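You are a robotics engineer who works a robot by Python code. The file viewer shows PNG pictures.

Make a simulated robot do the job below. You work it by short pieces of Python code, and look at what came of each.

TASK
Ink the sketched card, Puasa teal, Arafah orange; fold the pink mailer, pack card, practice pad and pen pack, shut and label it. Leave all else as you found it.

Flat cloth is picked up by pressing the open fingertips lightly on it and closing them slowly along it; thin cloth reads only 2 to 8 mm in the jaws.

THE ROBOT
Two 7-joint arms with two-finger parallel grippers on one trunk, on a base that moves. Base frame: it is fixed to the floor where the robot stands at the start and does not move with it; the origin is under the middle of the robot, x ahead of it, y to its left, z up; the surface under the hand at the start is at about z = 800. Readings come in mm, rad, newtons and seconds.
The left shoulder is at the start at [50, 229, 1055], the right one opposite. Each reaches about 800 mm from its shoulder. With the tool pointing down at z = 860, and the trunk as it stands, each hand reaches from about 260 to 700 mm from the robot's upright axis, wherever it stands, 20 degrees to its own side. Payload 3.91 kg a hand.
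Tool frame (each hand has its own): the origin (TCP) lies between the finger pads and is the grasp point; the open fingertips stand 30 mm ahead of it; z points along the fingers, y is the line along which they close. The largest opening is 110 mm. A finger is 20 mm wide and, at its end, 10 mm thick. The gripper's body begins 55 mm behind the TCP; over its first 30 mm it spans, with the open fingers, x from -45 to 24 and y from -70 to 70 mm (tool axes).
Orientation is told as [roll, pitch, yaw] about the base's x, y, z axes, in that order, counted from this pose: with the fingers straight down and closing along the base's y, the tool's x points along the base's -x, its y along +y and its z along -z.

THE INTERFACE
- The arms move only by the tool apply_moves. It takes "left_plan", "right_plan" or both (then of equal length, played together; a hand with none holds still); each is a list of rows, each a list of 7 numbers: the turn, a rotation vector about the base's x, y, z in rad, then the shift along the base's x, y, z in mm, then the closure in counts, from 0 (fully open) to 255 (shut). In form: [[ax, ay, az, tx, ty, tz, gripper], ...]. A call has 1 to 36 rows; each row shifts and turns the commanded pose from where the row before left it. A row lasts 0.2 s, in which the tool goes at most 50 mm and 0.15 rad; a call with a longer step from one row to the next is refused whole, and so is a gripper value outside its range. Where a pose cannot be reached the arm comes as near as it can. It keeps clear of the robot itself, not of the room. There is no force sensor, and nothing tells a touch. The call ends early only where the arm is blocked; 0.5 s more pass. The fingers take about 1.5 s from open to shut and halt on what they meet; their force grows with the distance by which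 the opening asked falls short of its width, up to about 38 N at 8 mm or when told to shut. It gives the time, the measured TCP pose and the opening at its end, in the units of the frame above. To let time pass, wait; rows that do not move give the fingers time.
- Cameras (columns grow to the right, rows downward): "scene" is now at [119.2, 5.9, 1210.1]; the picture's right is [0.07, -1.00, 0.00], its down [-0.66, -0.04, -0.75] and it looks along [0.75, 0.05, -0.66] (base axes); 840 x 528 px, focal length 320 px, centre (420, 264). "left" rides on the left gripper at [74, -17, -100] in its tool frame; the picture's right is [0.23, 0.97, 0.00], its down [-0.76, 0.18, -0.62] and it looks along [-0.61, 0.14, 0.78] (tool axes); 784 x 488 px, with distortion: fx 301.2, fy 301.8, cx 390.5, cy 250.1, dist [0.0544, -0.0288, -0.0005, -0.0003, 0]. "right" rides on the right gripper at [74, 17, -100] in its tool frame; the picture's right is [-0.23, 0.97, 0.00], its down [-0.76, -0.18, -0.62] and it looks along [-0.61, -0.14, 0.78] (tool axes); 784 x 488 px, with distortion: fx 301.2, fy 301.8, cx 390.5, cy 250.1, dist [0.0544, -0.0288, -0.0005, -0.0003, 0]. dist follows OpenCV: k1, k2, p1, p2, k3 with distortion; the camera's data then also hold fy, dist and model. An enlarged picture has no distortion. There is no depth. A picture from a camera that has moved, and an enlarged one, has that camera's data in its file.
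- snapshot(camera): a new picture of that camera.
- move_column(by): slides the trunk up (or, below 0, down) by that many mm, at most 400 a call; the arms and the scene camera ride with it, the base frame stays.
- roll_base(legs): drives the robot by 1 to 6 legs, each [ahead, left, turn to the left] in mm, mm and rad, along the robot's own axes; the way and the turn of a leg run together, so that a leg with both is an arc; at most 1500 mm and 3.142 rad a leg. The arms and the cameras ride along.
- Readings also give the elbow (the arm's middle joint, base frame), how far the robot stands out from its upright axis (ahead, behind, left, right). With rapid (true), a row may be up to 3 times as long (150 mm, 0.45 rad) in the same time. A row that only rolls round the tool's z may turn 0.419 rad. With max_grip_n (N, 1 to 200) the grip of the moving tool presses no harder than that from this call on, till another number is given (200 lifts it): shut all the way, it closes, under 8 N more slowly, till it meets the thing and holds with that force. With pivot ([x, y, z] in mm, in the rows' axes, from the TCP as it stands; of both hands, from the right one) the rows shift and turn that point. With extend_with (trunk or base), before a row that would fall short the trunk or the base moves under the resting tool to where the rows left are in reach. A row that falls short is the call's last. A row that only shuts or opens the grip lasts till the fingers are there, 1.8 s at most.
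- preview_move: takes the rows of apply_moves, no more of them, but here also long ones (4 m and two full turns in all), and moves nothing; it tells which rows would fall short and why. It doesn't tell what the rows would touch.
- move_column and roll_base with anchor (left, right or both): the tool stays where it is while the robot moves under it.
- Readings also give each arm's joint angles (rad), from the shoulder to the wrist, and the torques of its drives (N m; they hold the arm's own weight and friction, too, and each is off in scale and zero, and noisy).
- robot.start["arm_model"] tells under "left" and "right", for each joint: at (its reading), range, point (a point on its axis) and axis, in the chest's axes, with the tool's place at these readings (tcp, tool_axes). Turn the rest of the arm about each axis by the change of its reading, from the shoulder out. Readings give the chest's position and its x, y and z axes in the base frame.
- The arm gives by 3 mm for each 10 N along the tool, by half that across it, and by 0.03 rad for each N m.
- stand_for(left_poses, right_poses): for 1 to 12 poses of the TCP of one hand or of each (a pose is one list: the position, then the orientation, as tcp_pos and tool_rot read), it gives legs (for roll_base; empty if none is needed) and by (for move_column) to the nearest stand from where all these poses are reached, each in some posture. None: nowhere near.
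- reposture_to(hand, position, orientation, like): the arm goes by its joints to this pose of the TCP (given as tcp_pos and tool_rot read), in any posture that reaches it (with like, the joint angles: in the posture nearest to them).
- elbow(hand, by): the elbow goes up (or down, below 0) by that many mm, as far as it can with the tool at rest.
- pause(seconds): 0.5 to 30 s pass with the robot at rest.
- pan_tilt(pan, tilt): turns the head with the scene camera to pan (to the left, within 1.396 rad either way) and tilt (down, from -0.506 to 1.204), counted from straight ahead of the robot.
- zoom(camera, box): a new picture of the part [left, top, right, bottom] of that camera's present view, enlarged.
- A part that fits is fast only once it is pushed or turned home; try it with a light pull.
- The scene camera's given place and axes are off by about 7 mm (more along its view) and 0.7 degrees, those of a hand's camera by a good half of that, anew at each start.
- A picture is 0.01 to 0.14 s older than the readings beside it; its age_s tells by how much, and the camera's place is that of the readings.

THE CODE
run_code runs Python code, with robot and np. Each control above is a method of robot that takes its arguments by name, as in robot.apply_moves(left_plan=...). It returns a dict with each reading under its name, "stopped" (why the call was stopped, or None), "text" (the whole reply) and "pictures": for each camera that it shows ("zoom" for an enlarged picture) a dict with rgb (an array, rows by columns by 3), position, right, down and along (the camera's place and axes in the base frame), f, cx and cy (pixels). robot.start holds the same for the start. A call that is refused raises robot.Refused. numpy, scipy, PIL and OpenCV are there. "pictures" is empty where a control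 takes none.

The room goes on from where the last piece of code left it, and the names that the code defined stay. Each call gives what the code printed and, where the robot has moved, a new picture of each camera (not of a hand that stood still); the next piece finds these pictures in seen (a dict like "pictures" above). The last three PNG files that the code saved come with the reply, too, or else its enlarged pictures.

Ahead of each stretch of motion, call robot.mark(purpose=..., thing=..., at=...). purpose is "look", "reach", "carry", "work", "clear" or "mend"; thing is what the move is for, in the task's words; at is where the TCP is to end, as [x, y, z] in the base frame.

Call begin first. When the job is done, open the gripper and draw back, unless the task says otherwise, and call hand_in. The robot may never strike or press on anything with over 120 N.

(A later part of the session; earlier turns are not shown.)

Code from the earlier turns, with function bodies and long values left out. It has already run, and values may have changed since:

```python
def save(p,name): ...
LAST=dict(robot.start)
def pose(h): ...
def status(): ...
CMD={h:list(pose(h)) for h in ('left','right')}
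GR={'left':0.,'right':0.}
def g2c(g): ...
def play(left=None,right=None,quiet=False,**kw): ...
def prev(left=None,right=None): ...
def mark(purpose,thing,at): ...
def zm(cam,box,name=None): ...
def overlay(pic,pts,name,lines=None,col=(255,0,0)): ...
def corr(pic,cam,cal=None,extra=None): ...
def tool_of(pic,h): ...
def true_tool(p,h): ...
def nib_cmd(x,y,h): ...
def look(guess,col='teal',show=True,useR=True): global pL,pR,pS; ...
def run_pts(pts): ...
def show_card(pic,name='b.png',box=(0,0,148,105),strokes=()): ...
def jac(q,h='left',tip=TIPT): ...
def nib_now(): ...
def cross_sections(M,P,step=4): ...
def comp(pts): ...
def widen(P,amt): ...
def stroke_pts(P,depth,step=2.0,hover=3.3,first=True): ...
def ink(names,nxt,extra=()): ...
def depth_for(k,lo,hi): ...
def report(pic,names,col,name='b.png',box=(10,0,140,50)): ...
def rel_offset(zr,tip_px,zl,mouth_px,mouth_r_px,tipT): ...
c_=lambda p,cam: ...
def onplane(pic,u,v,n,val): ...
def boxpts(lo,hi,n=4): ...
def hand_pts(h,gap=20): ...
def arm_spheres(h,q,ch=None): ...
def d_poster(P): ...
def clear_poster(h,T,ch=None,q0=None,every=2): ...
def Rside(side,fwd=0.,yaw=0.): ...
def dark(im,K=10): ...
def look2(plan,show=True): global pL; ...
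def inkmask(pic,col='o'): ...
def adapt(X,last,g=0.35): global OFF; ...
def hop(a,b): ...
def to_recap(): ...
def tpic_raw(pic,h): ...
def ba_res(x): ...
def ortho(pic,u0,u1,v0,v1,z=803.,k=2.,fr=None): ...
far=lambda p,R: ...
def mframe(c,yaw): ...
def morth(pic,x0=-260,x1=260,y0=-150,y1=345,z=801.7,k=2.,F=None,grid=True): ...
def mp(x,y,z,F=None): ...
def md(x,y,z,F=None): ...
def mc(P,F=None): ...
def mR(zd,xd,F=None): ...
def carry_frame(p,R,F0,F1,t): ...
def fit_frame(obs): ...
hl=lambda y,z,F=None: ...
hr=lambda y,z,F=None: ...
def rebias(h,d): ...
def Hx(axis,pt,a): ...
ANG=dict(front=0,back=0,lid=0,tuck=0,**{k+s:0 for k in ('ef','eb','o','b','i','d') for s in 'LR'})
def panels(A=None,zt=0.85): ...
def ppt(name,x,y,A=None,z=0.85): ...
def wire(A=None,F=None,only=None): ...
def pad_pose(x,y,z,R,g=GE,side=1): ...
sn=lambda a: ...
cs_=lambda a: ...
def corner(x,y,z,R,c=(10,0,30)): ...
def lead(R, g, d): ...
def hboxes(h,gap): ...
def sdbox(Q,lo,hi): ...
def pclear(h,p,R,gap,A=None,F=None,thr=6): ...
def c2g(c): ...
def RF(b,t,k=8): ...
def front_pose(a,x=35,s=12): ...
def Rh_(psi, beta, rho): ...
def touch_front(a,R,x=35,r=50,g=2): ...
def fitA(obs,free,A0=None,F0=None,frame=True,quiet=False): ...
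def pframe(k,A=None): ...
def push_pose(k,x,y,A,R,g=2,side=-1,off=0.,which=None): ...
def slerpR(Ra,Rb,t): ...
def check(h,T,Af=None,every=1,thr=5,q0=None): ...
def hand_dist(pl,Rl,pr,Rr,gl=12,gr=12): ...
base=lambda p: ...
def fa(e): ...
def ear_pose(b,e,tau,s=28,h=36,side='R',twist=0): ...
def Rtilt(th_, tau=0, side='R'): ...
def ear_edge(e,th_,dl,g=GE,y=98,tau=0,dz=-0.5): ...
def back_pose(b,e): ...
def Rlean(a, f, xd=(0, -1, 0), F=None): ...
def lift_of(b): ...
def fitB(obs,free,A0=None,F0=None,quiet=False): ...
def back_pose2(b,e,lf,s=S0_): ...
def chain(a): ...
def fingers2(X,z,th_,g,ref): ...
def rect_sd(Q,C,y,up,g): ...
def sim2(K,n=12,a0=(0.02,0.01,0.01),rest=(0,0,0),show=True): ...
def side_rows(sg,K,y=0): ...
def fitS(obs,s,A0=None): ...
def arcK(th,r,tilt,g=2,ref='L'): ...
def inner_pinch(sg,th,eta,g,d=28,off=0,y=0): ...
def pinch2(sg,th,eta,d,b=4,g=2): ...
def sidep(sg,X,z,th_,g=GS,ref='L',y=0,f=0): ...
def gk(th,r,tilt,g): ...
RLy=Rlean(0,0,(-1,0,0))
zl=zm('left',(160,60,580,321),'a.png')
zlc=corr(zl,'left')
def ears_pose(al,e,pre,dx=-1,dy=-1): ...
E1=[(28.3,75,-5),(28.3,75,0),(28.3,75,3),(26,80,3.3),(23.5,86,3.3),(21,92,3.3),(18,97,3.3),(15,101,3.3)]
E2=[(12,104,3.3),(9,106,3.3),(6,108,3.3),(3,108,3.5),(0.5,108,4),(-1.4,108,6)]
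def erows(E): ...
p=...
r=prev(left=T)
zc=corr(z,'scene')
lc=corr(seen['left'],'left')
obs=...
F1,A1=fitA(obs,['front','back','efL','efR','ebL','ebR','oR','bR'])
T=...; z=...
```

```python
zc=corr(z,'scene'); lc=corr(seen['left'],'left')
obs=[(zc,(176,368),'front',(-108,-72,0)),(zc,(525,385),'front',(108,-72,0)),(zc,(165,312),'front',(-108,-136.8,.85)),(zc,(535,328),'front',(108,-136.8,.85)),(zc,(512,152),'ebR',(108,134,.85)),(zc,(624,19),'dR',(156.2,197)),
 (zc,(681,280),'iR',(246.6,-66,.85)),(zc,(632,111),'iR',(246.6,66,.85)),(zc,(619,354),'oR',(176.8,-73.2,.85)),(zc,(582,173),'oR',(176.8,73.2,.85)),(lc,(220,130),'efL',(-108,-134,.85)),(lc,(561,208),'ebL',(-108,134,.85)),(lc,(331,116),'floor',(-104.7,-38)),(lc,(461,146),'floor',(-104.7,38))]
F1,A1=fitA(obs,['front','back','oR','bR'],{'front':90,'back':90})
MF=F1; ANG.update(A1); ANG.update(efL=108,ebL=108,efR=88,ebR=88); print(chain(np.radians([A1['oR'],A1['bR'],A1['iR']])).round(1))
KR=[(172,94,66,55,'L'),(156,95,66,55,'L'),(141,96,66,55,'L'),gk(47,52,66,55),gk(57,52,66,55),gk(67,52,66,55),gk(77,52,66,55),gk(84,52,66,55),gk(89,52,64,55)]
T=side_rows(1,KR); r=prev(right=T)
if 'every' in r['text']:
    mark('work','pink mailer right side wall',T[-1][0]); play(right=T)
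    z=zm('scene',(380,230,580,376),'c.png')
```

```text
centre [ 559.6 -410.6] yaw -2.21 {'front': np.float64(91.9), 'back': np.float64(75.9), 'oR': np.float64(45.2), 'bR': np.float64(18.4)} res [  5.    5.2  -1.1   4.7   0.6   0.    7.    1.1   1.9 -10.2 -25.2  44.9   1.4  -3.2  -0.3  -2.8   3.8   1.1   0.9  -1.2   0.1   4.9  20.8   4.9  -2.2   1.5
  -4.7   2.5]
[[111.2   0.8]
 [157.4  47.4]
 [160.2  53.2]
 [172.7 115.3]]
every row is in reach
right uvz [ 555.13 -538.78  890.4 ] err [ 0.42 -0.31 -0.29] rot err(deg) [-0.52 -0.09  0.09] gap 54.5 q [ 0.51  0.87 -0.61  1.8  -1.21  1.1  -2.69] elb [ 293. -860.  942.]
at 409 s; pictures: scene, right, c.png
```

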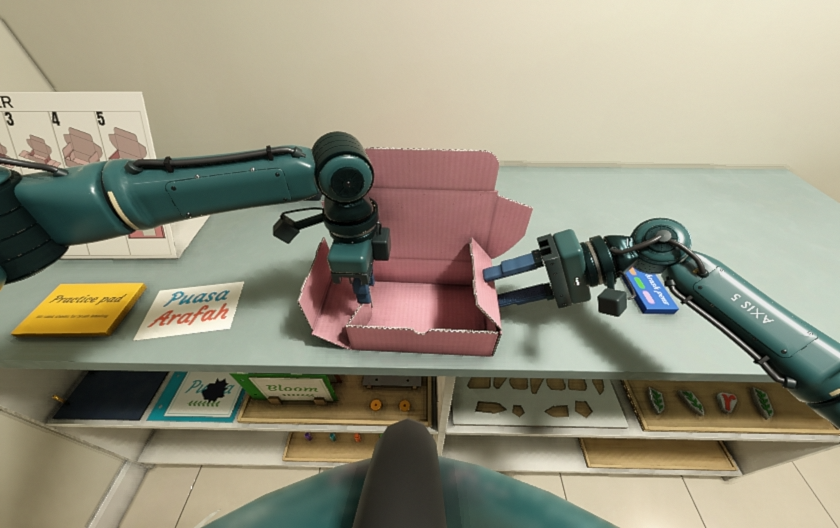

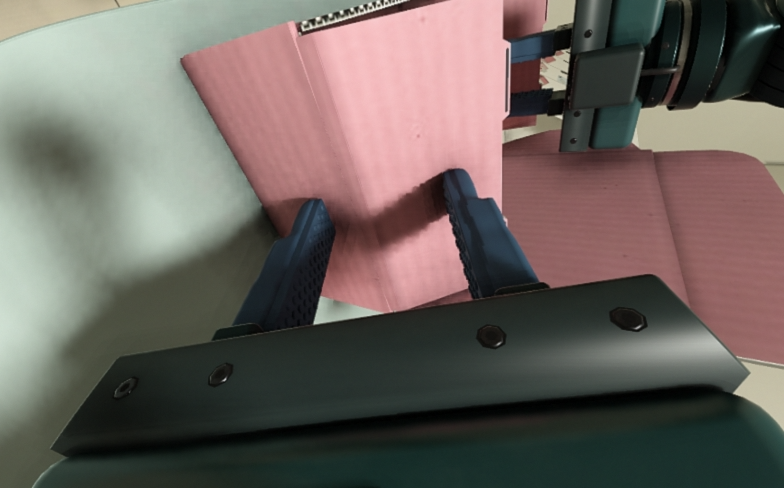

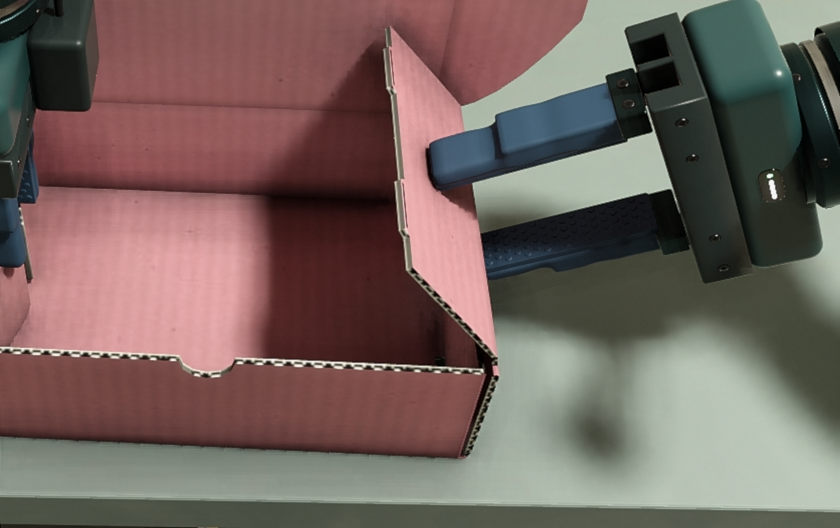

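```python
zc2=corr(z,'scene'); rc=corr(seen['right'],'right')
obs=[(zc,(176,368),'front',(-108,-72,0)),(zc,(165,312),'front',(-108,-136.8,.85)),(zc,(535,328),'front',(108,-136.8,.85)),(zc,(512,152),'ebR',(108,134,.85)),(zc,(624,19),'dR',(156.2,251)),
 (lc,(220,130),'efL',(-108,-134,.85)),(lc,(561,208),'ebL',(-108,134,.85)),(lc,(331,116),'floor',(-104.7,-38)),(lc,(461,146),'floor',(-104.7,38)),
 (zc2,(485,372),'front',(108,-136.8,.85)),(zc2,(497,374),'oR',(176.8,-73.2,.85)),(zc2,(465,456),'oR',(111.2,-73.2,.85)),(zc2,(408,269),'iR',(246.6,-66,.85)),(zc2,(389,27),'iR',(246.6,66,.85)),(rc,(181,60),'oR',(111.2,-73.2,0)),(rc,(294,21),'oR',(176.8,-73.2,0))]
F1,A1=fitA(obs,['front','back','oR','bR','iR'],{'front':90,'back':90,'oR':88,'bR':20,'iR':15})
MF=F1; ANG.update(A1); print(chain(np.radians([A1['oR'],A1['bR'],A1['iR']])).round(1))
p,R=tool_of(seen['right'],'right'); print('G by cam',mc(p+R@np.array([0,-27.3,30])).round(1),'cmd',mc(CMD['right'][0]+CMD['right'][1]@np.array([0,-27.5,30])).round(1))
overlay(zc2,[],'b.png',wire())
```

```text
centre [ 561.8 -408.5] yaw -2.27 {'front': np.float64(90.5), 'back': np.float64(89.8), 'oR': np.float64(89.5), 'bR': np.float64(-2.1), 'iR': np.float64(41.8)} res [ 2.2  2.1 -3.  -1.   3.   0.4  1.1  0.8  2.  -1.3  1.  -0.5  0.  -2.2  2.  -1.6 -0.  -0.1 -0.5  0.7 -1.8  2.   0.8  3.3  1.3 -0.  -1.5  0.   0.3 -0.7 -1.1
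  3.8]
[[111.2   0.8]
 [111.8  66.4]
 [112.1  72.8]
 [ 72.  122. ]]
G by cam [116.2  -0.9  52.3] cmd [115.2  -1.9  52.8]
at 409 s; pictures: b.png
```

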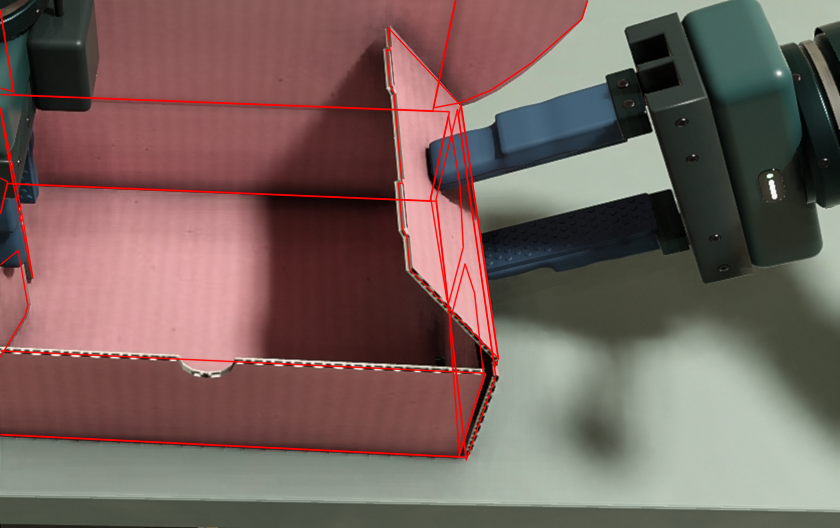

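```python
KR=[(113,53.5,57,55),(112.2,55,49,55),(112,56,41,55),(112,57,33,51),(112,56,25,51),(111.8,54,17,47),(111.8,51,9,47)]
T=side_rows(1,[k+('G',) for k in KR])
r=prev(right=T)
if 'every' in r['text']:
    mark('work','pink mailer right inner wall',T[-1][0]); play(right=T)
    z=zm('scene',(380,230,580,376),'c.png')
```

```text
every row is in reach
right uvz [ 559.8  -500.77  886.  ] err [1.72 0.97 1.69] rot err(deg) [-0.35 -0.1  -0.26] gap 46.9 q [ 1.09  0.58 -1.11  1.83 -1.86  1.7  -1.96] elb [ 415. -785. 1003.]
at 411 s; pictures: scene, right, c.png
```

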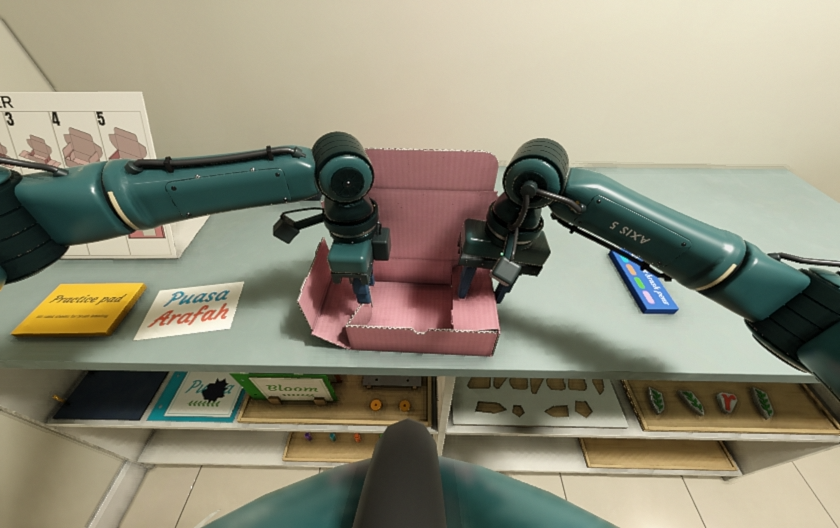

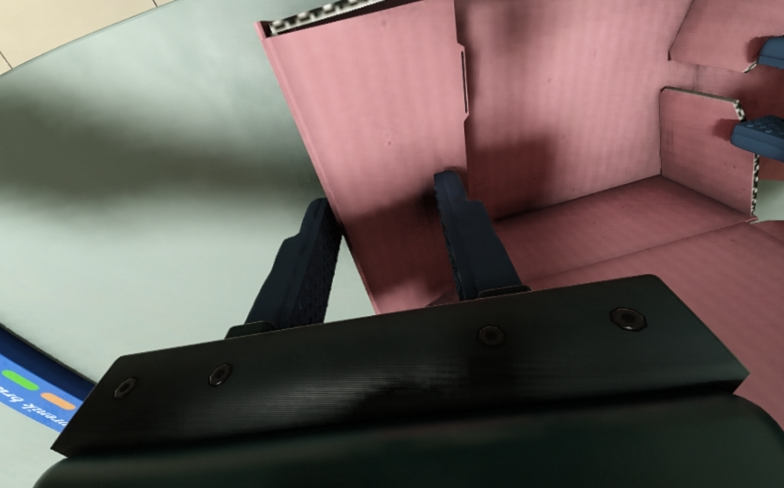

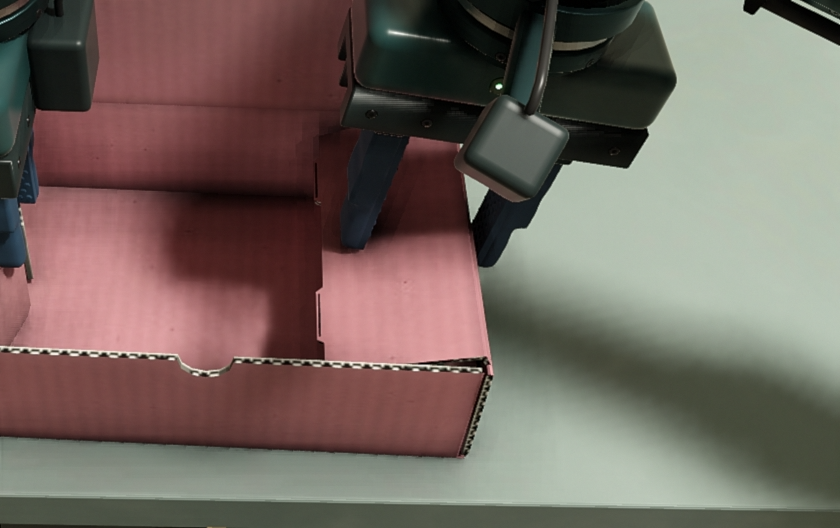

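```python
KR=[(111.8,46,3,42),(111.7,41,0,37),(111.7,35,0,31),(111.7,30,0,25),(111.7,26,0,19),(111.7,24,0,14)]
T=side_rows(1,[k+('G',) for k in KR])
r=prev(right=T)
if 'every' in r['text']:
    play(right=T)
    z=zm('scene',(450,270,530,320),'c.png'); z2=zm('scene',(450,315,530,365),'d.png')
```

```text
every row is in reach
right uvz [ 558.13 -509.83  858.9 ] err [0.5  3.31 4.9 ] rot err(deg) [ 0.03 -0.57 -0.03] gap 16.0 q [ 1.12  0.56 -1.23  1.79 -1.93  1.73 -1.94] elb [ 422. -776. 1004.]
at 413 s; pictures: scene, right, c.png, d.png
```

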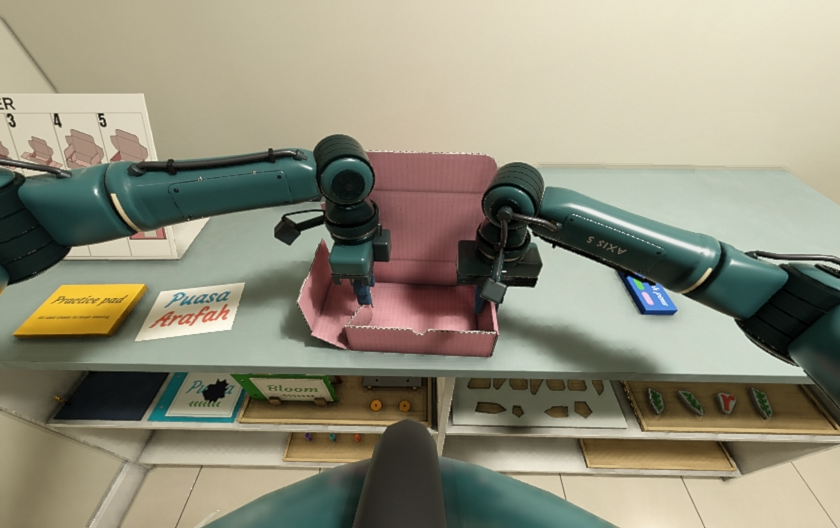

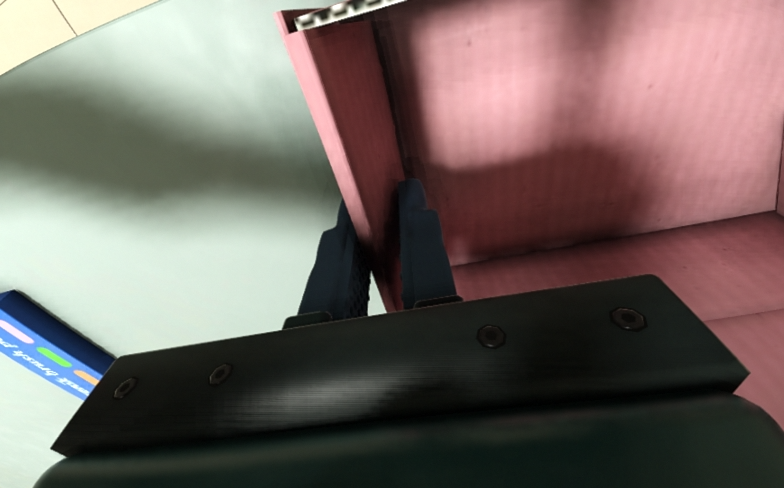

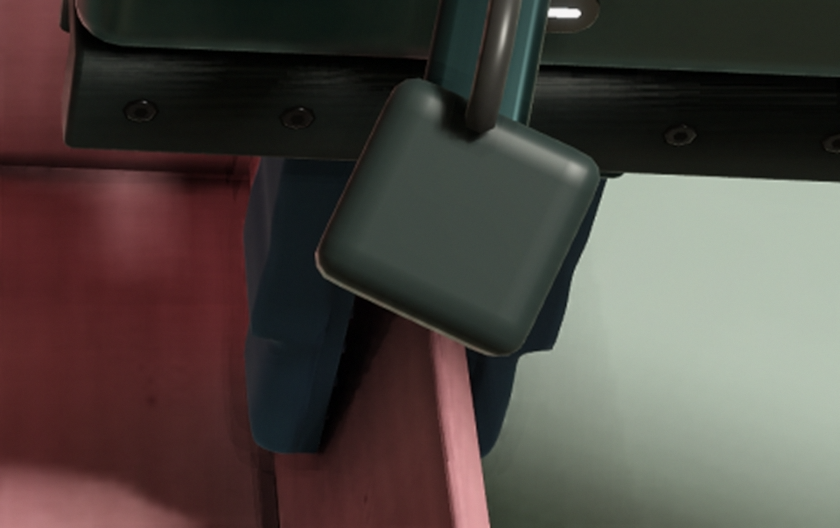

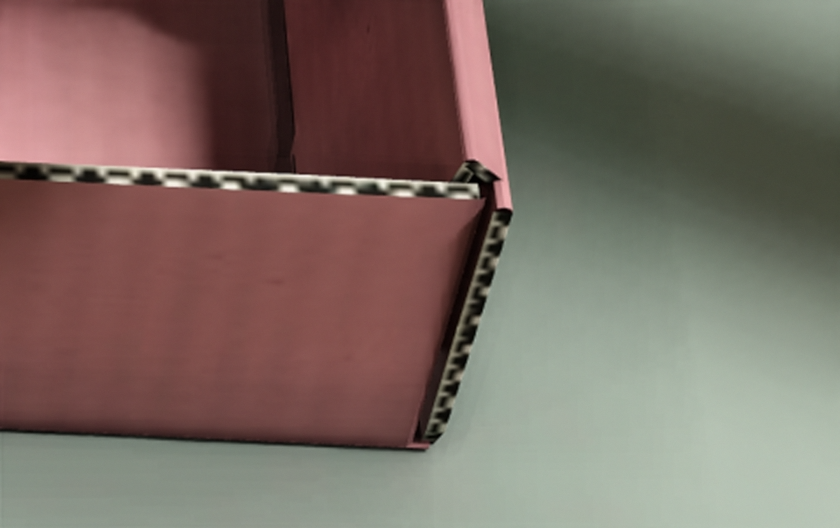

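```python
T=[(*sidep(1,X_,z_,0,g,'C'),g2c(g)) for X_,z_,g in [(107,23,10),(108.5,21,5),(108.5,19,5),(108.5,19,5)]]
r=play(right=T,max_grip_n=22); print(r['text'][:600])
z2=zm('scene',(450,315,530,365),'d.png'); zr=zm('right',(260,0,500,150),'c.png')
```

```text
right uvz [ 557.99 -511.93  855.  ] err [0.51 5.01 6.  ] rot err(deg) [ 0.55 -0.59  0.14] gap 9.1 q [ 1.11  0.57 -1.23  1.8  -1.93  1.71 -1.95] elb [ 421. -783. 1005.]
clock: 414.4
left_tcp_pos: [598.7, -248.8, 885.5]
left_tool_rot: [0.012, -0.002, -1.494]
left_finger_gap: 25.7
left_joint angles: [1.468, 0.485, -1.581, 1.714, 1.466, -1.52, -0.4]
left_joint torques: [9.85, 0.14, 3.02, 0.9, 0.26, -0.23, 0.12]
left_elbow: [441.2, 6.3, 1094.0]
right_tcp_pos: [614.0, -443.2, 855.0]
right_tool_rot: [0.01, -0.01, 0.08]
right_finger_gap: 9.1
right_joint angles: [1.114, 0.571, -1.234, 1.798, -1.932, 1.714, -1.948]
right_joint torques: [6.61, 4.35, -0.73, -0.79, -0.55, 0.93, -0.16]
right_elbow: [510.0, -728.3, 1004.6]
right joints allow a turn about the tool's z of: [
at 415 s; pictures: scene, right, d.png, c.png
```

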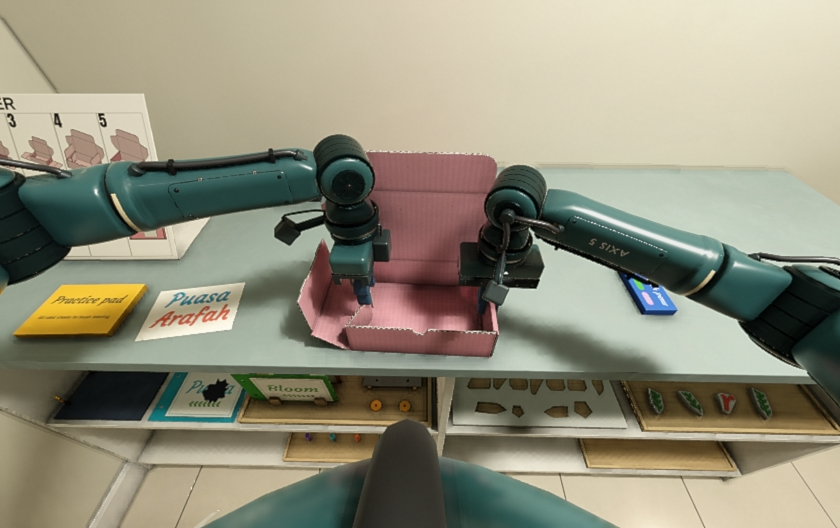

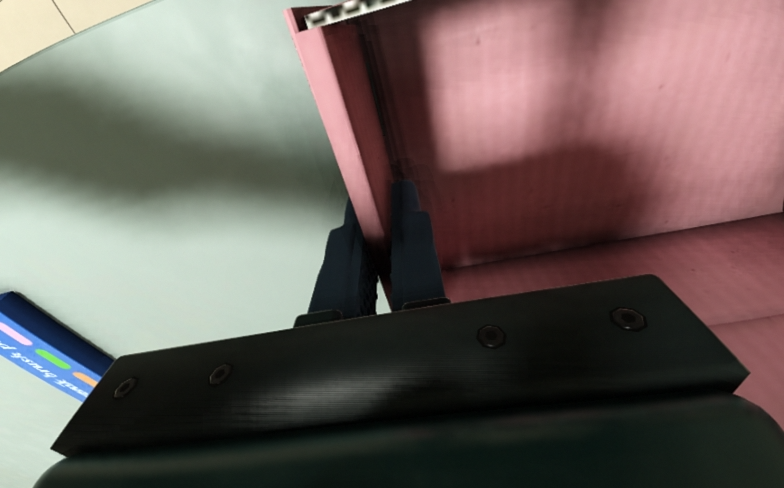

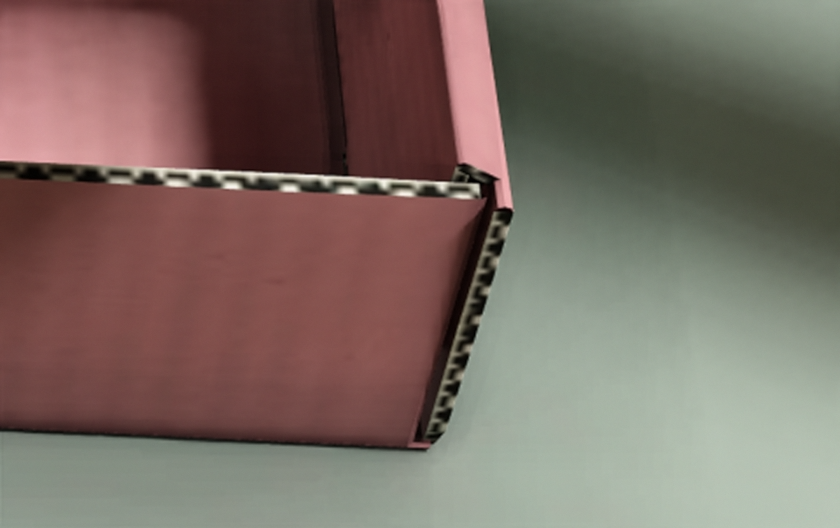

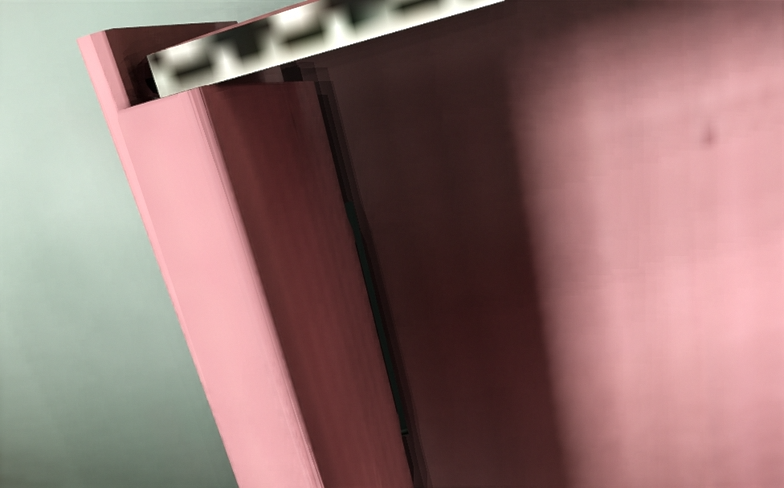

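```python
import inspect
status()
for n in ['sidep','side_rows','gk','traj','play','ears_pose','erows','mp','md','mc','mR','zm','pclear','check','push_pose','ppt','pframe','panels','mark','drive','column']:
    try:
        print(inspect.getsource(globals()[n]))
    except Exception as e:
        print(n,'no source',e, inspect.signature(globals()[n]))
print(ANG, MF)
```

```text
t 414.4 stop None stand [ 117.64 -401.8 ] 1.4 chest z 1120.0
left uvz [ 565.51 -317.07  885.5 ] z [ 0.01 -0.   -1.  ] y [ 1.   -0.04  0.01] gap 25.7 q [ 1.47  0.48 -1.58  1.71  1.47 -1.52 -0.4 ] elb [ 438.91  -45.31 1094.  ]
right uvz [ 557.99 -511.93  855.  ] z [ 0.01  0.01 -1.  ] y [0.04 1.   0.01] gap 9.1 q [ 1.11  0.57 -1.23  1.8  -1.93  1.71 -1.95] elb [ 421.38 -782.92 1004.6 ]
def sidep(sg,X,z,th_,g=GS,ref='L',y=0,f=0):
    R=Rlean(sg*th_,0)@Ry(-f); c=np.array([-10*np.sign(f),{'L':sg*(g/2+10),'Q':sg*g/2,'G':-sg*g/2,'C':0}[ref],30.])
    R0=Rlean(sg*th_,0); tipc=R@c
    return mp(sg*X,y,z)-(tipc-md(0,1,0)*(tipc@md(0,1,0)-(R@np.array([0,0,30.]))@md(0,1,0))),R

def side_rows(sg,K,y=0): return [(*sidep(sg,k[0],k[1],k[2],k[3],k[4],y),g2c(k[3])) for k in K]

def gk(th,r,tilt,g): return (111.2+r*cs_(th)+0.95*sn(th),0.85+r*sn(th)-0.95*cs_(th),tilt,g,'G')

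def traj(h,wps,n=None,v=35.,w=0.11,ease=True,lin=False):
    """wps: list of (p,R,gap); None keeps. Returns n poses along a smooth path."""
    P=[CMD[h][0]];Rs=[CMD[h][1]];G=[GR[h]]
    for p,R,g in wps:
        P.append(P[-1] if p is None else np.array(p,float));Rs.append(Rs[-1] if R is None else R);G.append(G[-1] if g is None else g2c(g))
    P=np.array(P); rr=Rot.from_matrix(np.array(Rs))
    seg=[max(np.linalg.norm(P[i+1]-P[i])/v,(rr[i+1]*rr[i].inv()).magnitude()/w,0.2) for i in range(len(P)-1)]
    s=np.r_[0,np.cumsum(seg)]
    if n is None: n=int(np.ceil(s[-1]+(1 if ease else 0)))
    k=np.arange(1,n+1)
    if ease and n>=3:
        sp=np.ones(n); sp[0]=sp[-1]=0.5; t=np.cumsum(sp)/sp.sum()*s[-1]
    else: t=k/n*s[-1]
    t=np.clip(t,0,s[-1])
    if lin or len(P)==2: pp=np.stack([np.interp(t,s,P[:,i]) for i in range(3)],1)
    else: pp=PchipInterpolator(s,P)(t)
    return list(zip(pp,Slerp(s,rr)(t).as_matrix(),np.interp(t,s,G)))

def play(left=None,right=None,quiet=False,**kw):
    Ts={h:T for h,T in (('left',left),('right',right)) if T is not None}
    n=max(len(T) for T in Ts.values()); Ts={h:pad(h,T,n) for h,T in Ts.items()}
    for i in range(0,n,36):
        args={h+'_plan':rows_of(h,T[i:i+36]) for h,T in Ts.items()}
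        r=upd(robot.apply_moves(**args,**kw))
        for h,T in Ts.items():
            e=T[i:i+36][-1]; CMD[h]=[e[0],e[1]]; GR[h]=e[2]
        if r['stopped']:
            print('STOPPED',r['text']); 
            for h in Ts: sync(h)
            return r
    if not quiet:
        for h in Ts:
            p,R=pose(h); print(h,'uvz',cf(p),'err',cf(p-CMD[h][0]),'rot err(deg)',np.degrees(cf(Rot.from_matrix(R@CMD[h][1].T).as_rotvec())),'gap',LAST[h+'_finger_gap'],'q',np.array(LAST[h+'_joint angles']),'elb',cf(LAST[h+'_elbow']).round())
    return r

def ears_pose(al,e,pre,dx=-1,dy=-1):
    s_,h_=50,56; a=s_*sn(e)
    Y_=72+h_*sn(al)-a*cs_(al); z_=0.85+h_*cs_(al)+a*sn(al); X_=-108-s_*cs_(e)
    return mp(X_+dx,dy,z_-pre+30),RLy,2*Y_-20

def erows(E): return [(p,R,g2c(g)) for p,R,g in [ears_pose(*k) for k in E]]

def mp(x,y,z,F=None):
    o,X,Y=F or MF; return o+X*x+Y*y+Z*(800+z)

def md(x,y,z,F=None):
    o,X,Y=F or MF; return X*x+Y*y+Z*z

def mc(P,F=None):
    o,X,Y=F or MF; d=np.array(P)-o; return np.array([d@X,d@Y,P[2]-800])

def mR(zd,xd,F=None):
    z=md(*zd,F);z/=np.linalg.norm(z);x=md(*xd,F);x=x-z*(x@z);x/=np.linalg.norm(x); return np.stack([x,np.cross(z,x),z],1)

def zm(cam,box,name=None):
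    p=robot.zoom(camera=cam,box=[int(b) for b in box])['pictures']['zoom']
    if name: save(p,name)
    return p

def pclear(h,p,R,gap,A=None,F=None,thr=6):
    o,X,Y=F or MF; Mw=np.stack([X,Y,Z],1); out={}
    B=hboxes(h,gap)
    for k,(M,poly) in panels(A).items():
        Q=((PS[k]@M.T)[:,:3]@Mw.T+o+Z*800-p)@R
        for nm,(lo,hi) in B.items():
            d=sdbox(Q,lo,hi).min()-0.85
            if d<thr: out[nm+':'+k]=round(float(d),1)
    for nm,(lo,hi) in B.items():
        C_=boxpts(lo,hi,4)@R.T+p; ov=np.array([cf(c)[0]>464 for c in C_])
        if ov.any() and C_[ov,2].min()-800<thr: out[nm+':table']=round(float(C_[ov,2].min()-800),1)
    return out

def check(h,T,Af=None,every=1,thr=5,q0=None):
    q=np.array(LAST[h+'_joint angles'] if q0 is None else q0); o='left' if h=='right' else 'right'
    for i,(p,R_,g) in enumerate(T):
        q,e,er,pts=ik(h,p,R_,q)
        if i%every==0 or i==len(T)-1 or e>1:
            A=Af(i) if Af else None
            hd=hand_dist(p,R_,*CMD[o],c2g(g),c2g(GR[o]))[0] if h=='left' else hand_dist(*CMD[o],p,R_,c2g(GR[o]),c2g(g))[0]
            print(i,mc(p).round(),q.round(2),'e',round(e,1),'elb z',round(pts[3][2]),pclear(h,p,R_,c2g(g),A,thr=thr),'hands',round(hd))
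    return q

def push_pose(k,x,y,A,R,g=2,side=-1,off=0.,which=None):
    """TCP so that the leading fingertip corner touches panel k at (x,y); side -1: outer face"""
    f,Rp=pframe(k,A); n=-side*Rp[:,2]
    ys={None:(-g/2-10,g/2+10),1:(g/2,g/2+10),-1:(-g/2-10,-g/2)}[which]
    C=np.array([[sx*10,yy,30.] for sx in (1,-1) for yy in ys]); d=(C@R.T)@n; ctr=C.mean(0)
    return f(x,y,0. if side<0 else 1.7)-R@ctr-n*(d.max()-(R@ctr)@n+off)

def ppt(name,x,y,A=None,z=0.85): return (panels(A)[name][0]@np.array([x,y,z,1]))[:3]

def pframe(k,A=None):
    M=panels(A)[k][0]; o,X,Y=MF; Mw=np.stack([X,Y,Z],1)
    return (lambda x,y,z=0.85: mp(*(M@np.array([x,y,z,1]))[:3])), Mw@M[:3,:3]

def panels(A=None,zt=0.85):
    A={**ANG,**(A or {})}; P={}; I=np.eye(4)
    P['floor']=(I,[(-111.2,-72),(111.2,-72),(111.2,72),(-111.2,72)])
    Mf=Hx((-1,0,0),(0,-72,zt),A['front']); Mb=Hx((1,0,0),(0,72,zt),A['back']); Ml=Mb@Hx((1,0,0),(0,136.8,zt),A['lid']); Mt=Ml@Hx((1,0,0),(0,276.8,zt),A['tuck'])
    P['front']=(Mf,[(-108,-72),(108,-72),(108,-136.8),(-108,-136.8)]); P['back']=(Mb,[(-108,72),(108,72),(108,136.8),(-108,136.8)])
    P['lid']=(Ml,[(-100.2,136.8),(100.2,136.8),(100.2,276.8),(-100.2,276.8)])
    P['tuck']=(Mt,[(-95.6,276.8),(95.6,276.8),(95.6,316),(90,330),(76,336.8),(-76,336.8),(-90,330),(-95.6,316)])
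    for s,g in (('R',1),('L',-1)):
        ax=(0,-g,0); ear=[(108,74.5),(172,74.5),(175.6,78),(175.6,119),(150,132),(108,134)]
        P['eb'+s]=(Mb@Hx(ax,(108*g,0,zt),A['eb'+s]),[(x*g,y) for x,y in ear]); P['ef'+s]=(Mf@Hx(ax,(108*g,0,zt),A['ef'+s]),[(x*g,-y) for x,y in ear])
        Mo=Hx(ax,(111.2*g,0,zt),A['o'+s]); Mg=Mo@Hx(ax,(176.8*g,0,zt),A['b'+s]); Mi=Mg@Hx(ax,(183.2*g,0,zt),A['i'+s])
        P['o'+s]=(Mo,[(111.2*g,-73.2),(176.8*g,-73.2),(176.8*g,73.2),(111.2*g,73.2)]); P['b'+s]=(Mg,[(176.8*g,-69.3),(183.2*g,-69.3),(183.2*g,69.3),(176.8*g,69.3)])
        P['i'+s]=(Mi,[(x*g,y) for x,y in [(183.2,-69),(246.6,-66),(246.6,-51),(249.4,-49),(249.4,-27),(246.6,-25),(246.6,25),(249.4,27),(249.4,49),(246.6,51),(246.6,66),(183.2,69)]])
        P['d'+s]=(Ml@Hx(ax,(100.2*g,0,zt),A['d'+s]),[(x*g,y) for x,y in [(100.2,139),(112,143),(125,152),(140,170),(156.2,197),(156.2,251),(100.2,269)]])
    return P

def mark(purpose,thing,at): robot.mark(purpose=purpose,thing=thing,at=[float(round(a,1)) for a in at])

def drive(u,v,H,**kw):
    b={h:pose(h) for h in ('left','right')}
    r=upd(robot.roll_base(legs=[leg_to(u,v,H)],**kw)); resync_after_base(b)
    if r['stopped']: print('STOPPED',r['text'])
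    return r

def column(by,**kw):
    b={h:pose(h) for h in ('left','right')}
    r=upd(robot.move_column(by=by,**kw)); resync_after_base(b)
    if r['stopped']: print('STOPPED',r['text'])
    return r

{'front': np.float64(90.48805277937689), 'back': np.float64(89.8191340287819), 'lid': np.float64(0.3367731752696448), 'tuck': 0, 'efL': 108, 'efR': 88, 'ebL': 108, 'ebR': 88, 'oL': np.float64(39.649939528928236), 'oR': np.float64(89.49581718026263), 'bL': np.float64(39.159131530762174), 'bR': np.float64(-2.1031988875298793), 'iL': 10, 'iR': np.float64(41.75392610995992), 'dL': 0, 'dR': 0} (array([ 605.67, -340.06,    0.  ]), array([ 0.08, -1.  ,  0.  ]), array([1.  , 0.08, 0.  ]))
at 415 s; pictures: none, as the robot has not moved
```

```python
s=robot.snapshot(camera='scene')['pictures']['scene']; save(s,'s.png')
l=robot.snapshot(camera='left')['pictures']['left']; save(l,'l.png')
r_=robot.snapshot(camera='right')['pictures']['right']; save(r_,'r.png')
print(mc(pose('right')[0]), mc(CMD['right'][0]), GR)
```

```text
[103.47   0.31  55.  ] [108.5  -0.   49. ] {'left': 194.29531564820124, 'right': 243.4090909090909}
at 415 s; pictures: s.png, l.png, r.png
```

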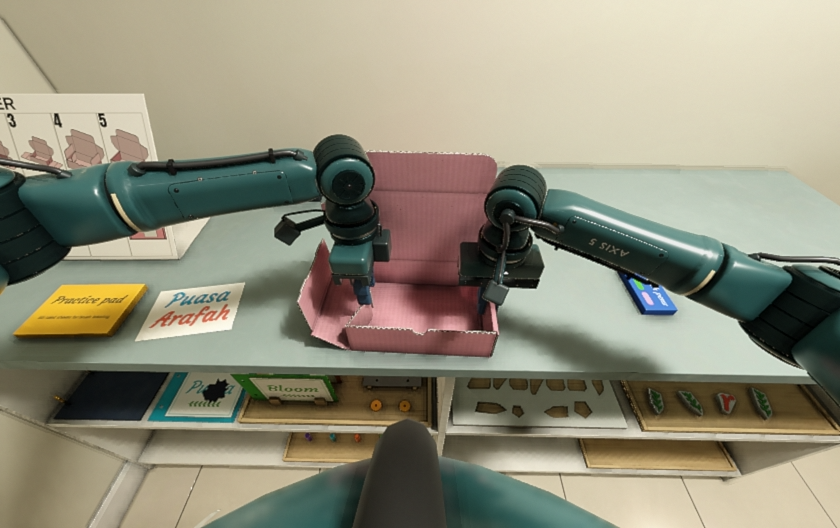

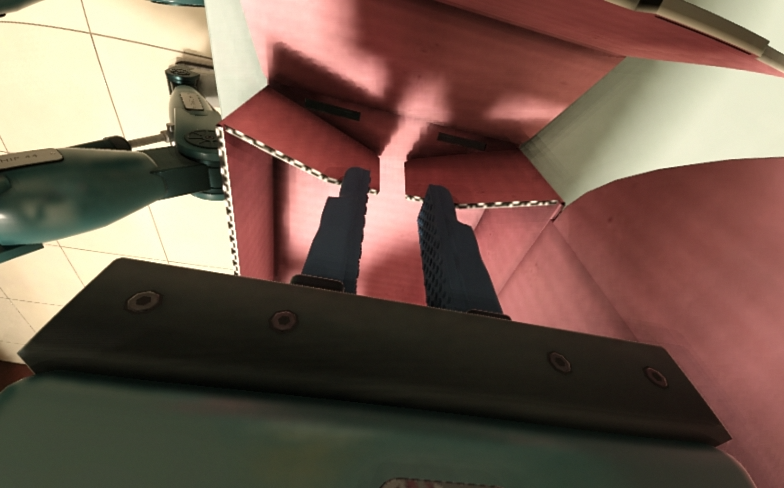

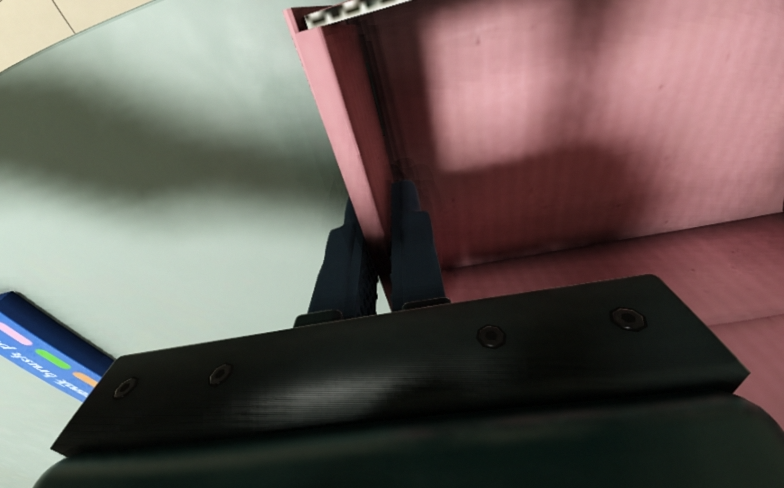

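```python
print(LAST['text'])
z1=zm('right',[270,0,470,200],'z1.png'); z2=zm('scene',[430,270,530,370],'z2.png')
zc=corr(z1,'right')
A=dict(ANG); A.update(oR=90,bR=90,iR=90)
overlay(zc,[], 'z3.png', wire(A,MF,['oR','bR','iR','front','floor']))
```

```text
clock: 0.0
left_tcp_pos: [444.2, 135.3, 954.3]
left_tool_rot: [0.0, 0.002, 0.001]
left_finger_gap: 110.0
left_joint angles: [1.395, 0.555, -1.058, 1.777, 1.501, -2.011, 1.168]
left_joint torques: [14.31, -0.04, 6.27, 0.84, 0.16, 0.13, 0.16]
left_elbow: [317.5, 378.2, 1014.7]
right_tcp_pos: [491.5, -194.3, 1030.0]
right_tool_rot: [0.001, -0.001, 0.0]
right_finger_gap: 110.0
right_joint angles: [1.681, 0.63, -1.199, 1.51, -1.501, 2.011, -2.229]
right_joint torques: [15.45, 0.84, 2.44, 0.07, -0.06, 0.07, -0.03]
right_elbow: [308.5, -399.0, 1090.9]
trunk travel left (down, up): [-275.0, 228.0]
robot x, y, heading: [1.6, 0.6, 0.002]
stands out: [538.0, 295.0, 448.0, 468.0]
chest position: [-0.4, 0.7, 1055.6]
chest axes: [[1.0, 0.0, 0.0], [0.0, 1.0, 0.0], [0.0, 0.0, 1.0]]
head pan, tilt: [0.066, 0.723]
at 415 s; pictures: z1.png, z2.png, z3.png
```

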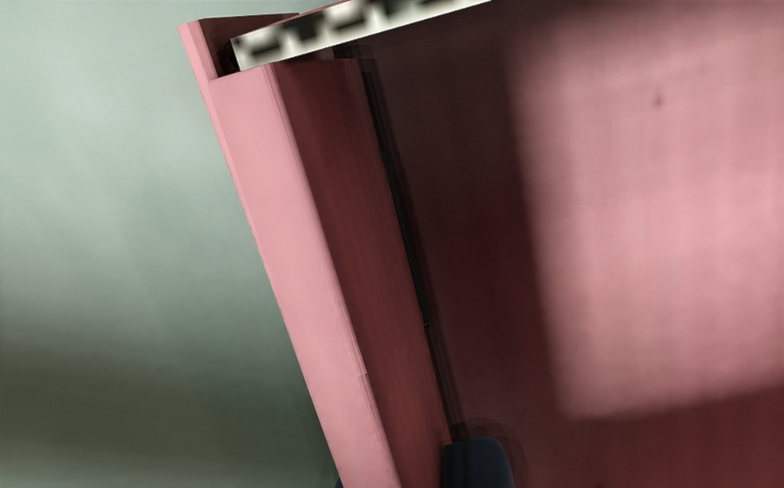

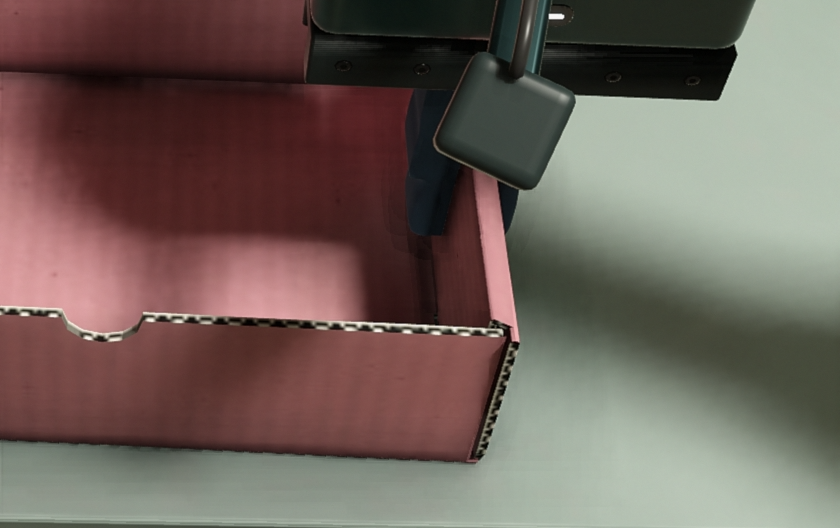

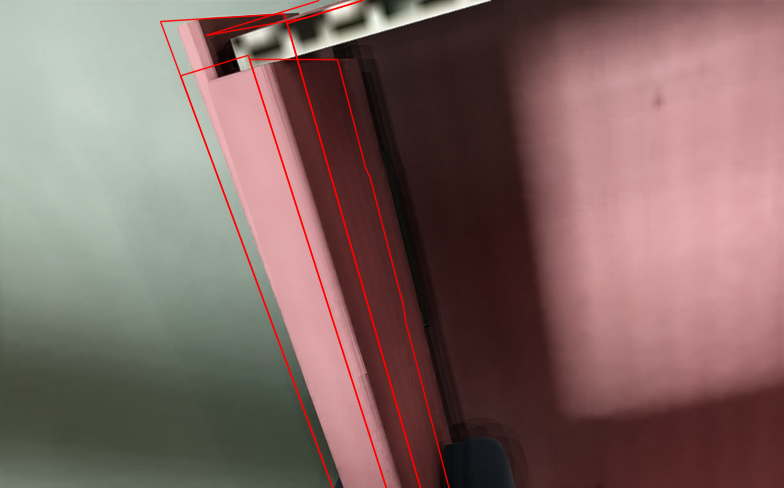

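```python
mark('work','right side wall of the mailer',sidep(1,107,19,0,0,'C')[0])
T=side_rows(1,[(107.5,19,0,0,'C'),(107,19,0,0,'C'),(107,19,0,0,'C')])
r=play(right=T,max_grip_n=38)
print(r['text'])
z1=zm('right',[270,0,470,200],'z1.png'); z2=zm('scene',[430,270,530,370],'z2.png')
```

```text
right uvz [ 558.06 -512.14  854.5 ] err [0.52 3.3  5.5 ] rot err(deg) [-0.25 -0.45  0.08] gap 7.8 q [ 1.12  0.56 -1.24  1.79 -1.94  1.72 -1.94] elb [ 423. -779. 1003.]
clock: 416.0
left_tcp_pos: [598.7, -248.9, 885.5]
left_tool_rot: [0.012, -0.001, -1.494]
left_finger_gap: 25.7
left_joint angles: [1.468, 0.485, -1.581, 1.714, 1.466, -1.522, -0.401]
left_joint torques: [10.09, -0.31, 3.25, 0.84, 0.38, -0.12, 0.19]
left_elbow: [441.2, 6.3, 1094.0]
right_tcp_pos: [614.1, -443.4, 854.5]
right_tool_rot: [-0.004, -0.008, 0.079]
right_finger_gap: 7.8
right_joint angles: [1.117, 0.562, -1.239, 1.792, -1.936, 1.724, -1.944]
right_joint torques: [8.44, 2.24, 0.28, -0.33, -0.62, -0.05, -0.11]
right_elbow: [511.0, -724.3, 1003.2]
right joints allow a turn about the tool's z of: [5.061, -1.047]
trunk travel left (down, up): [-338.0, 165.0]
robot x, y, heading: [163.7, -385.4, 0.141]
stands out: [508.0, 295.0, 413.0, 444.0]
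chest position: [161.5, -390.2, 1120.0]
chest axes: [[0.9904, 0.1379, 0.0021], [-0.1379, 0.9904, -0.0001], [-0.0021, -0.0002, 1.0]]
head pan, tilt: [0.0, 0.799]
at 416 s; pictures: scene, z1.png, z2.png
```

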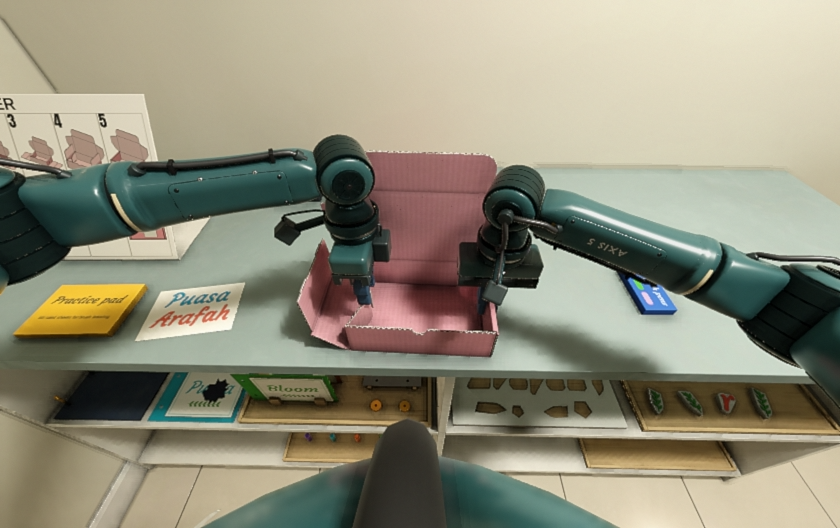

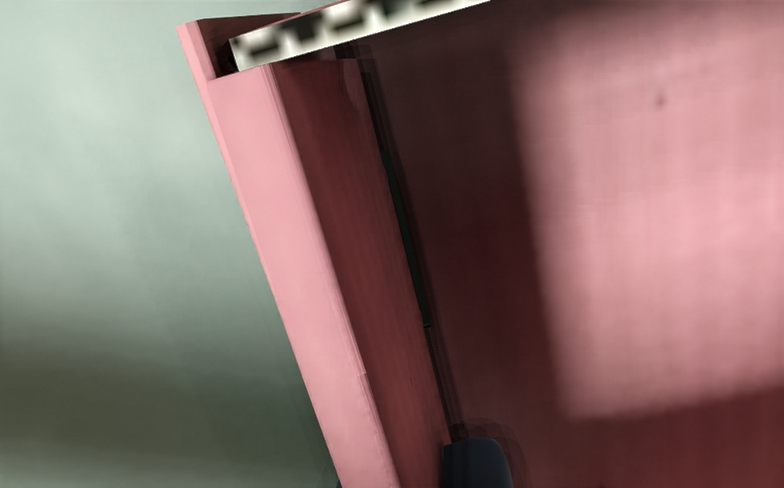

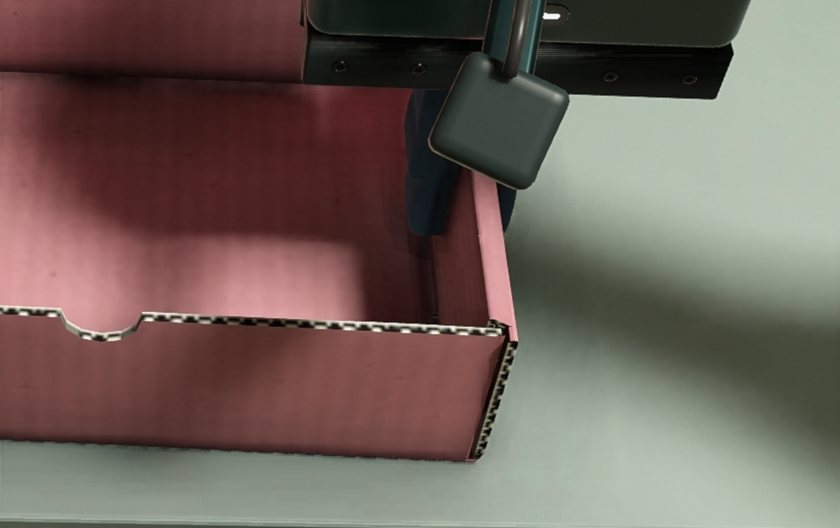

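```python
def bright(p,g=2.0,name='b.png',gam=0.6):
    im=(np.clip(p['rgb']/255.*g,0,1)**gam*255).astype(np.uint8); save(im,name)
z1=zm('right',[340,10,410,110]); bright(z1,2.5,'z1.png')
z2=zm('scene',[478,300,508,330]); bright(z2,1.2,'z2.png',0.8)
z3=zm('right',[275,0,355,50]); bright(z3,1.0,'z3.png',0.8)
print(z1['rgb'].shape,z1['f'],z2['f'],z3['f'])
```

```text
(488, 784, 3) 1533.2 5126.1 3013.7
at 416 s; pictures: z1.png, z2.png, z3.png
```

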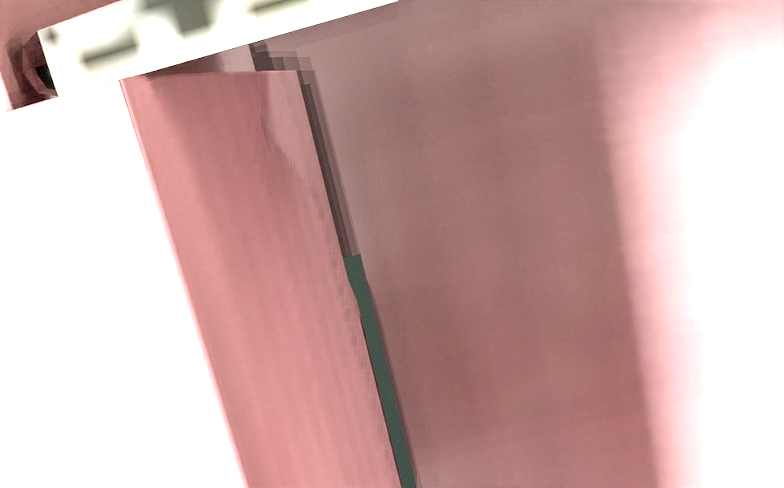

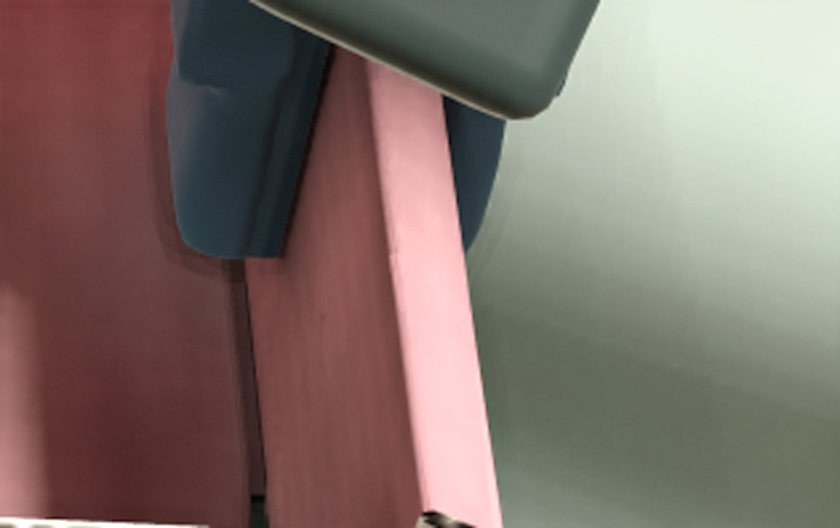

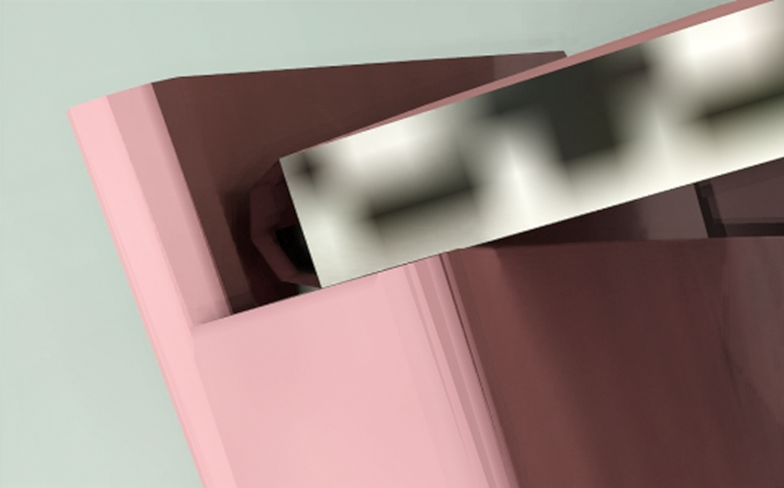

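```python
z2=zm('scene',[478,322,510,342]); bright(z2,1.2,'z2.png',0.8)
zc=corr(z2,'scene')
A=dict(ANG); A.update(oR=90,bR=90,iR=90)
overlay(zc,[], 'z3.png', wire(A,MF,['oR','bR','iR','front']))
```

```text
at 416 s; pictures: z2.png, z3.png
```

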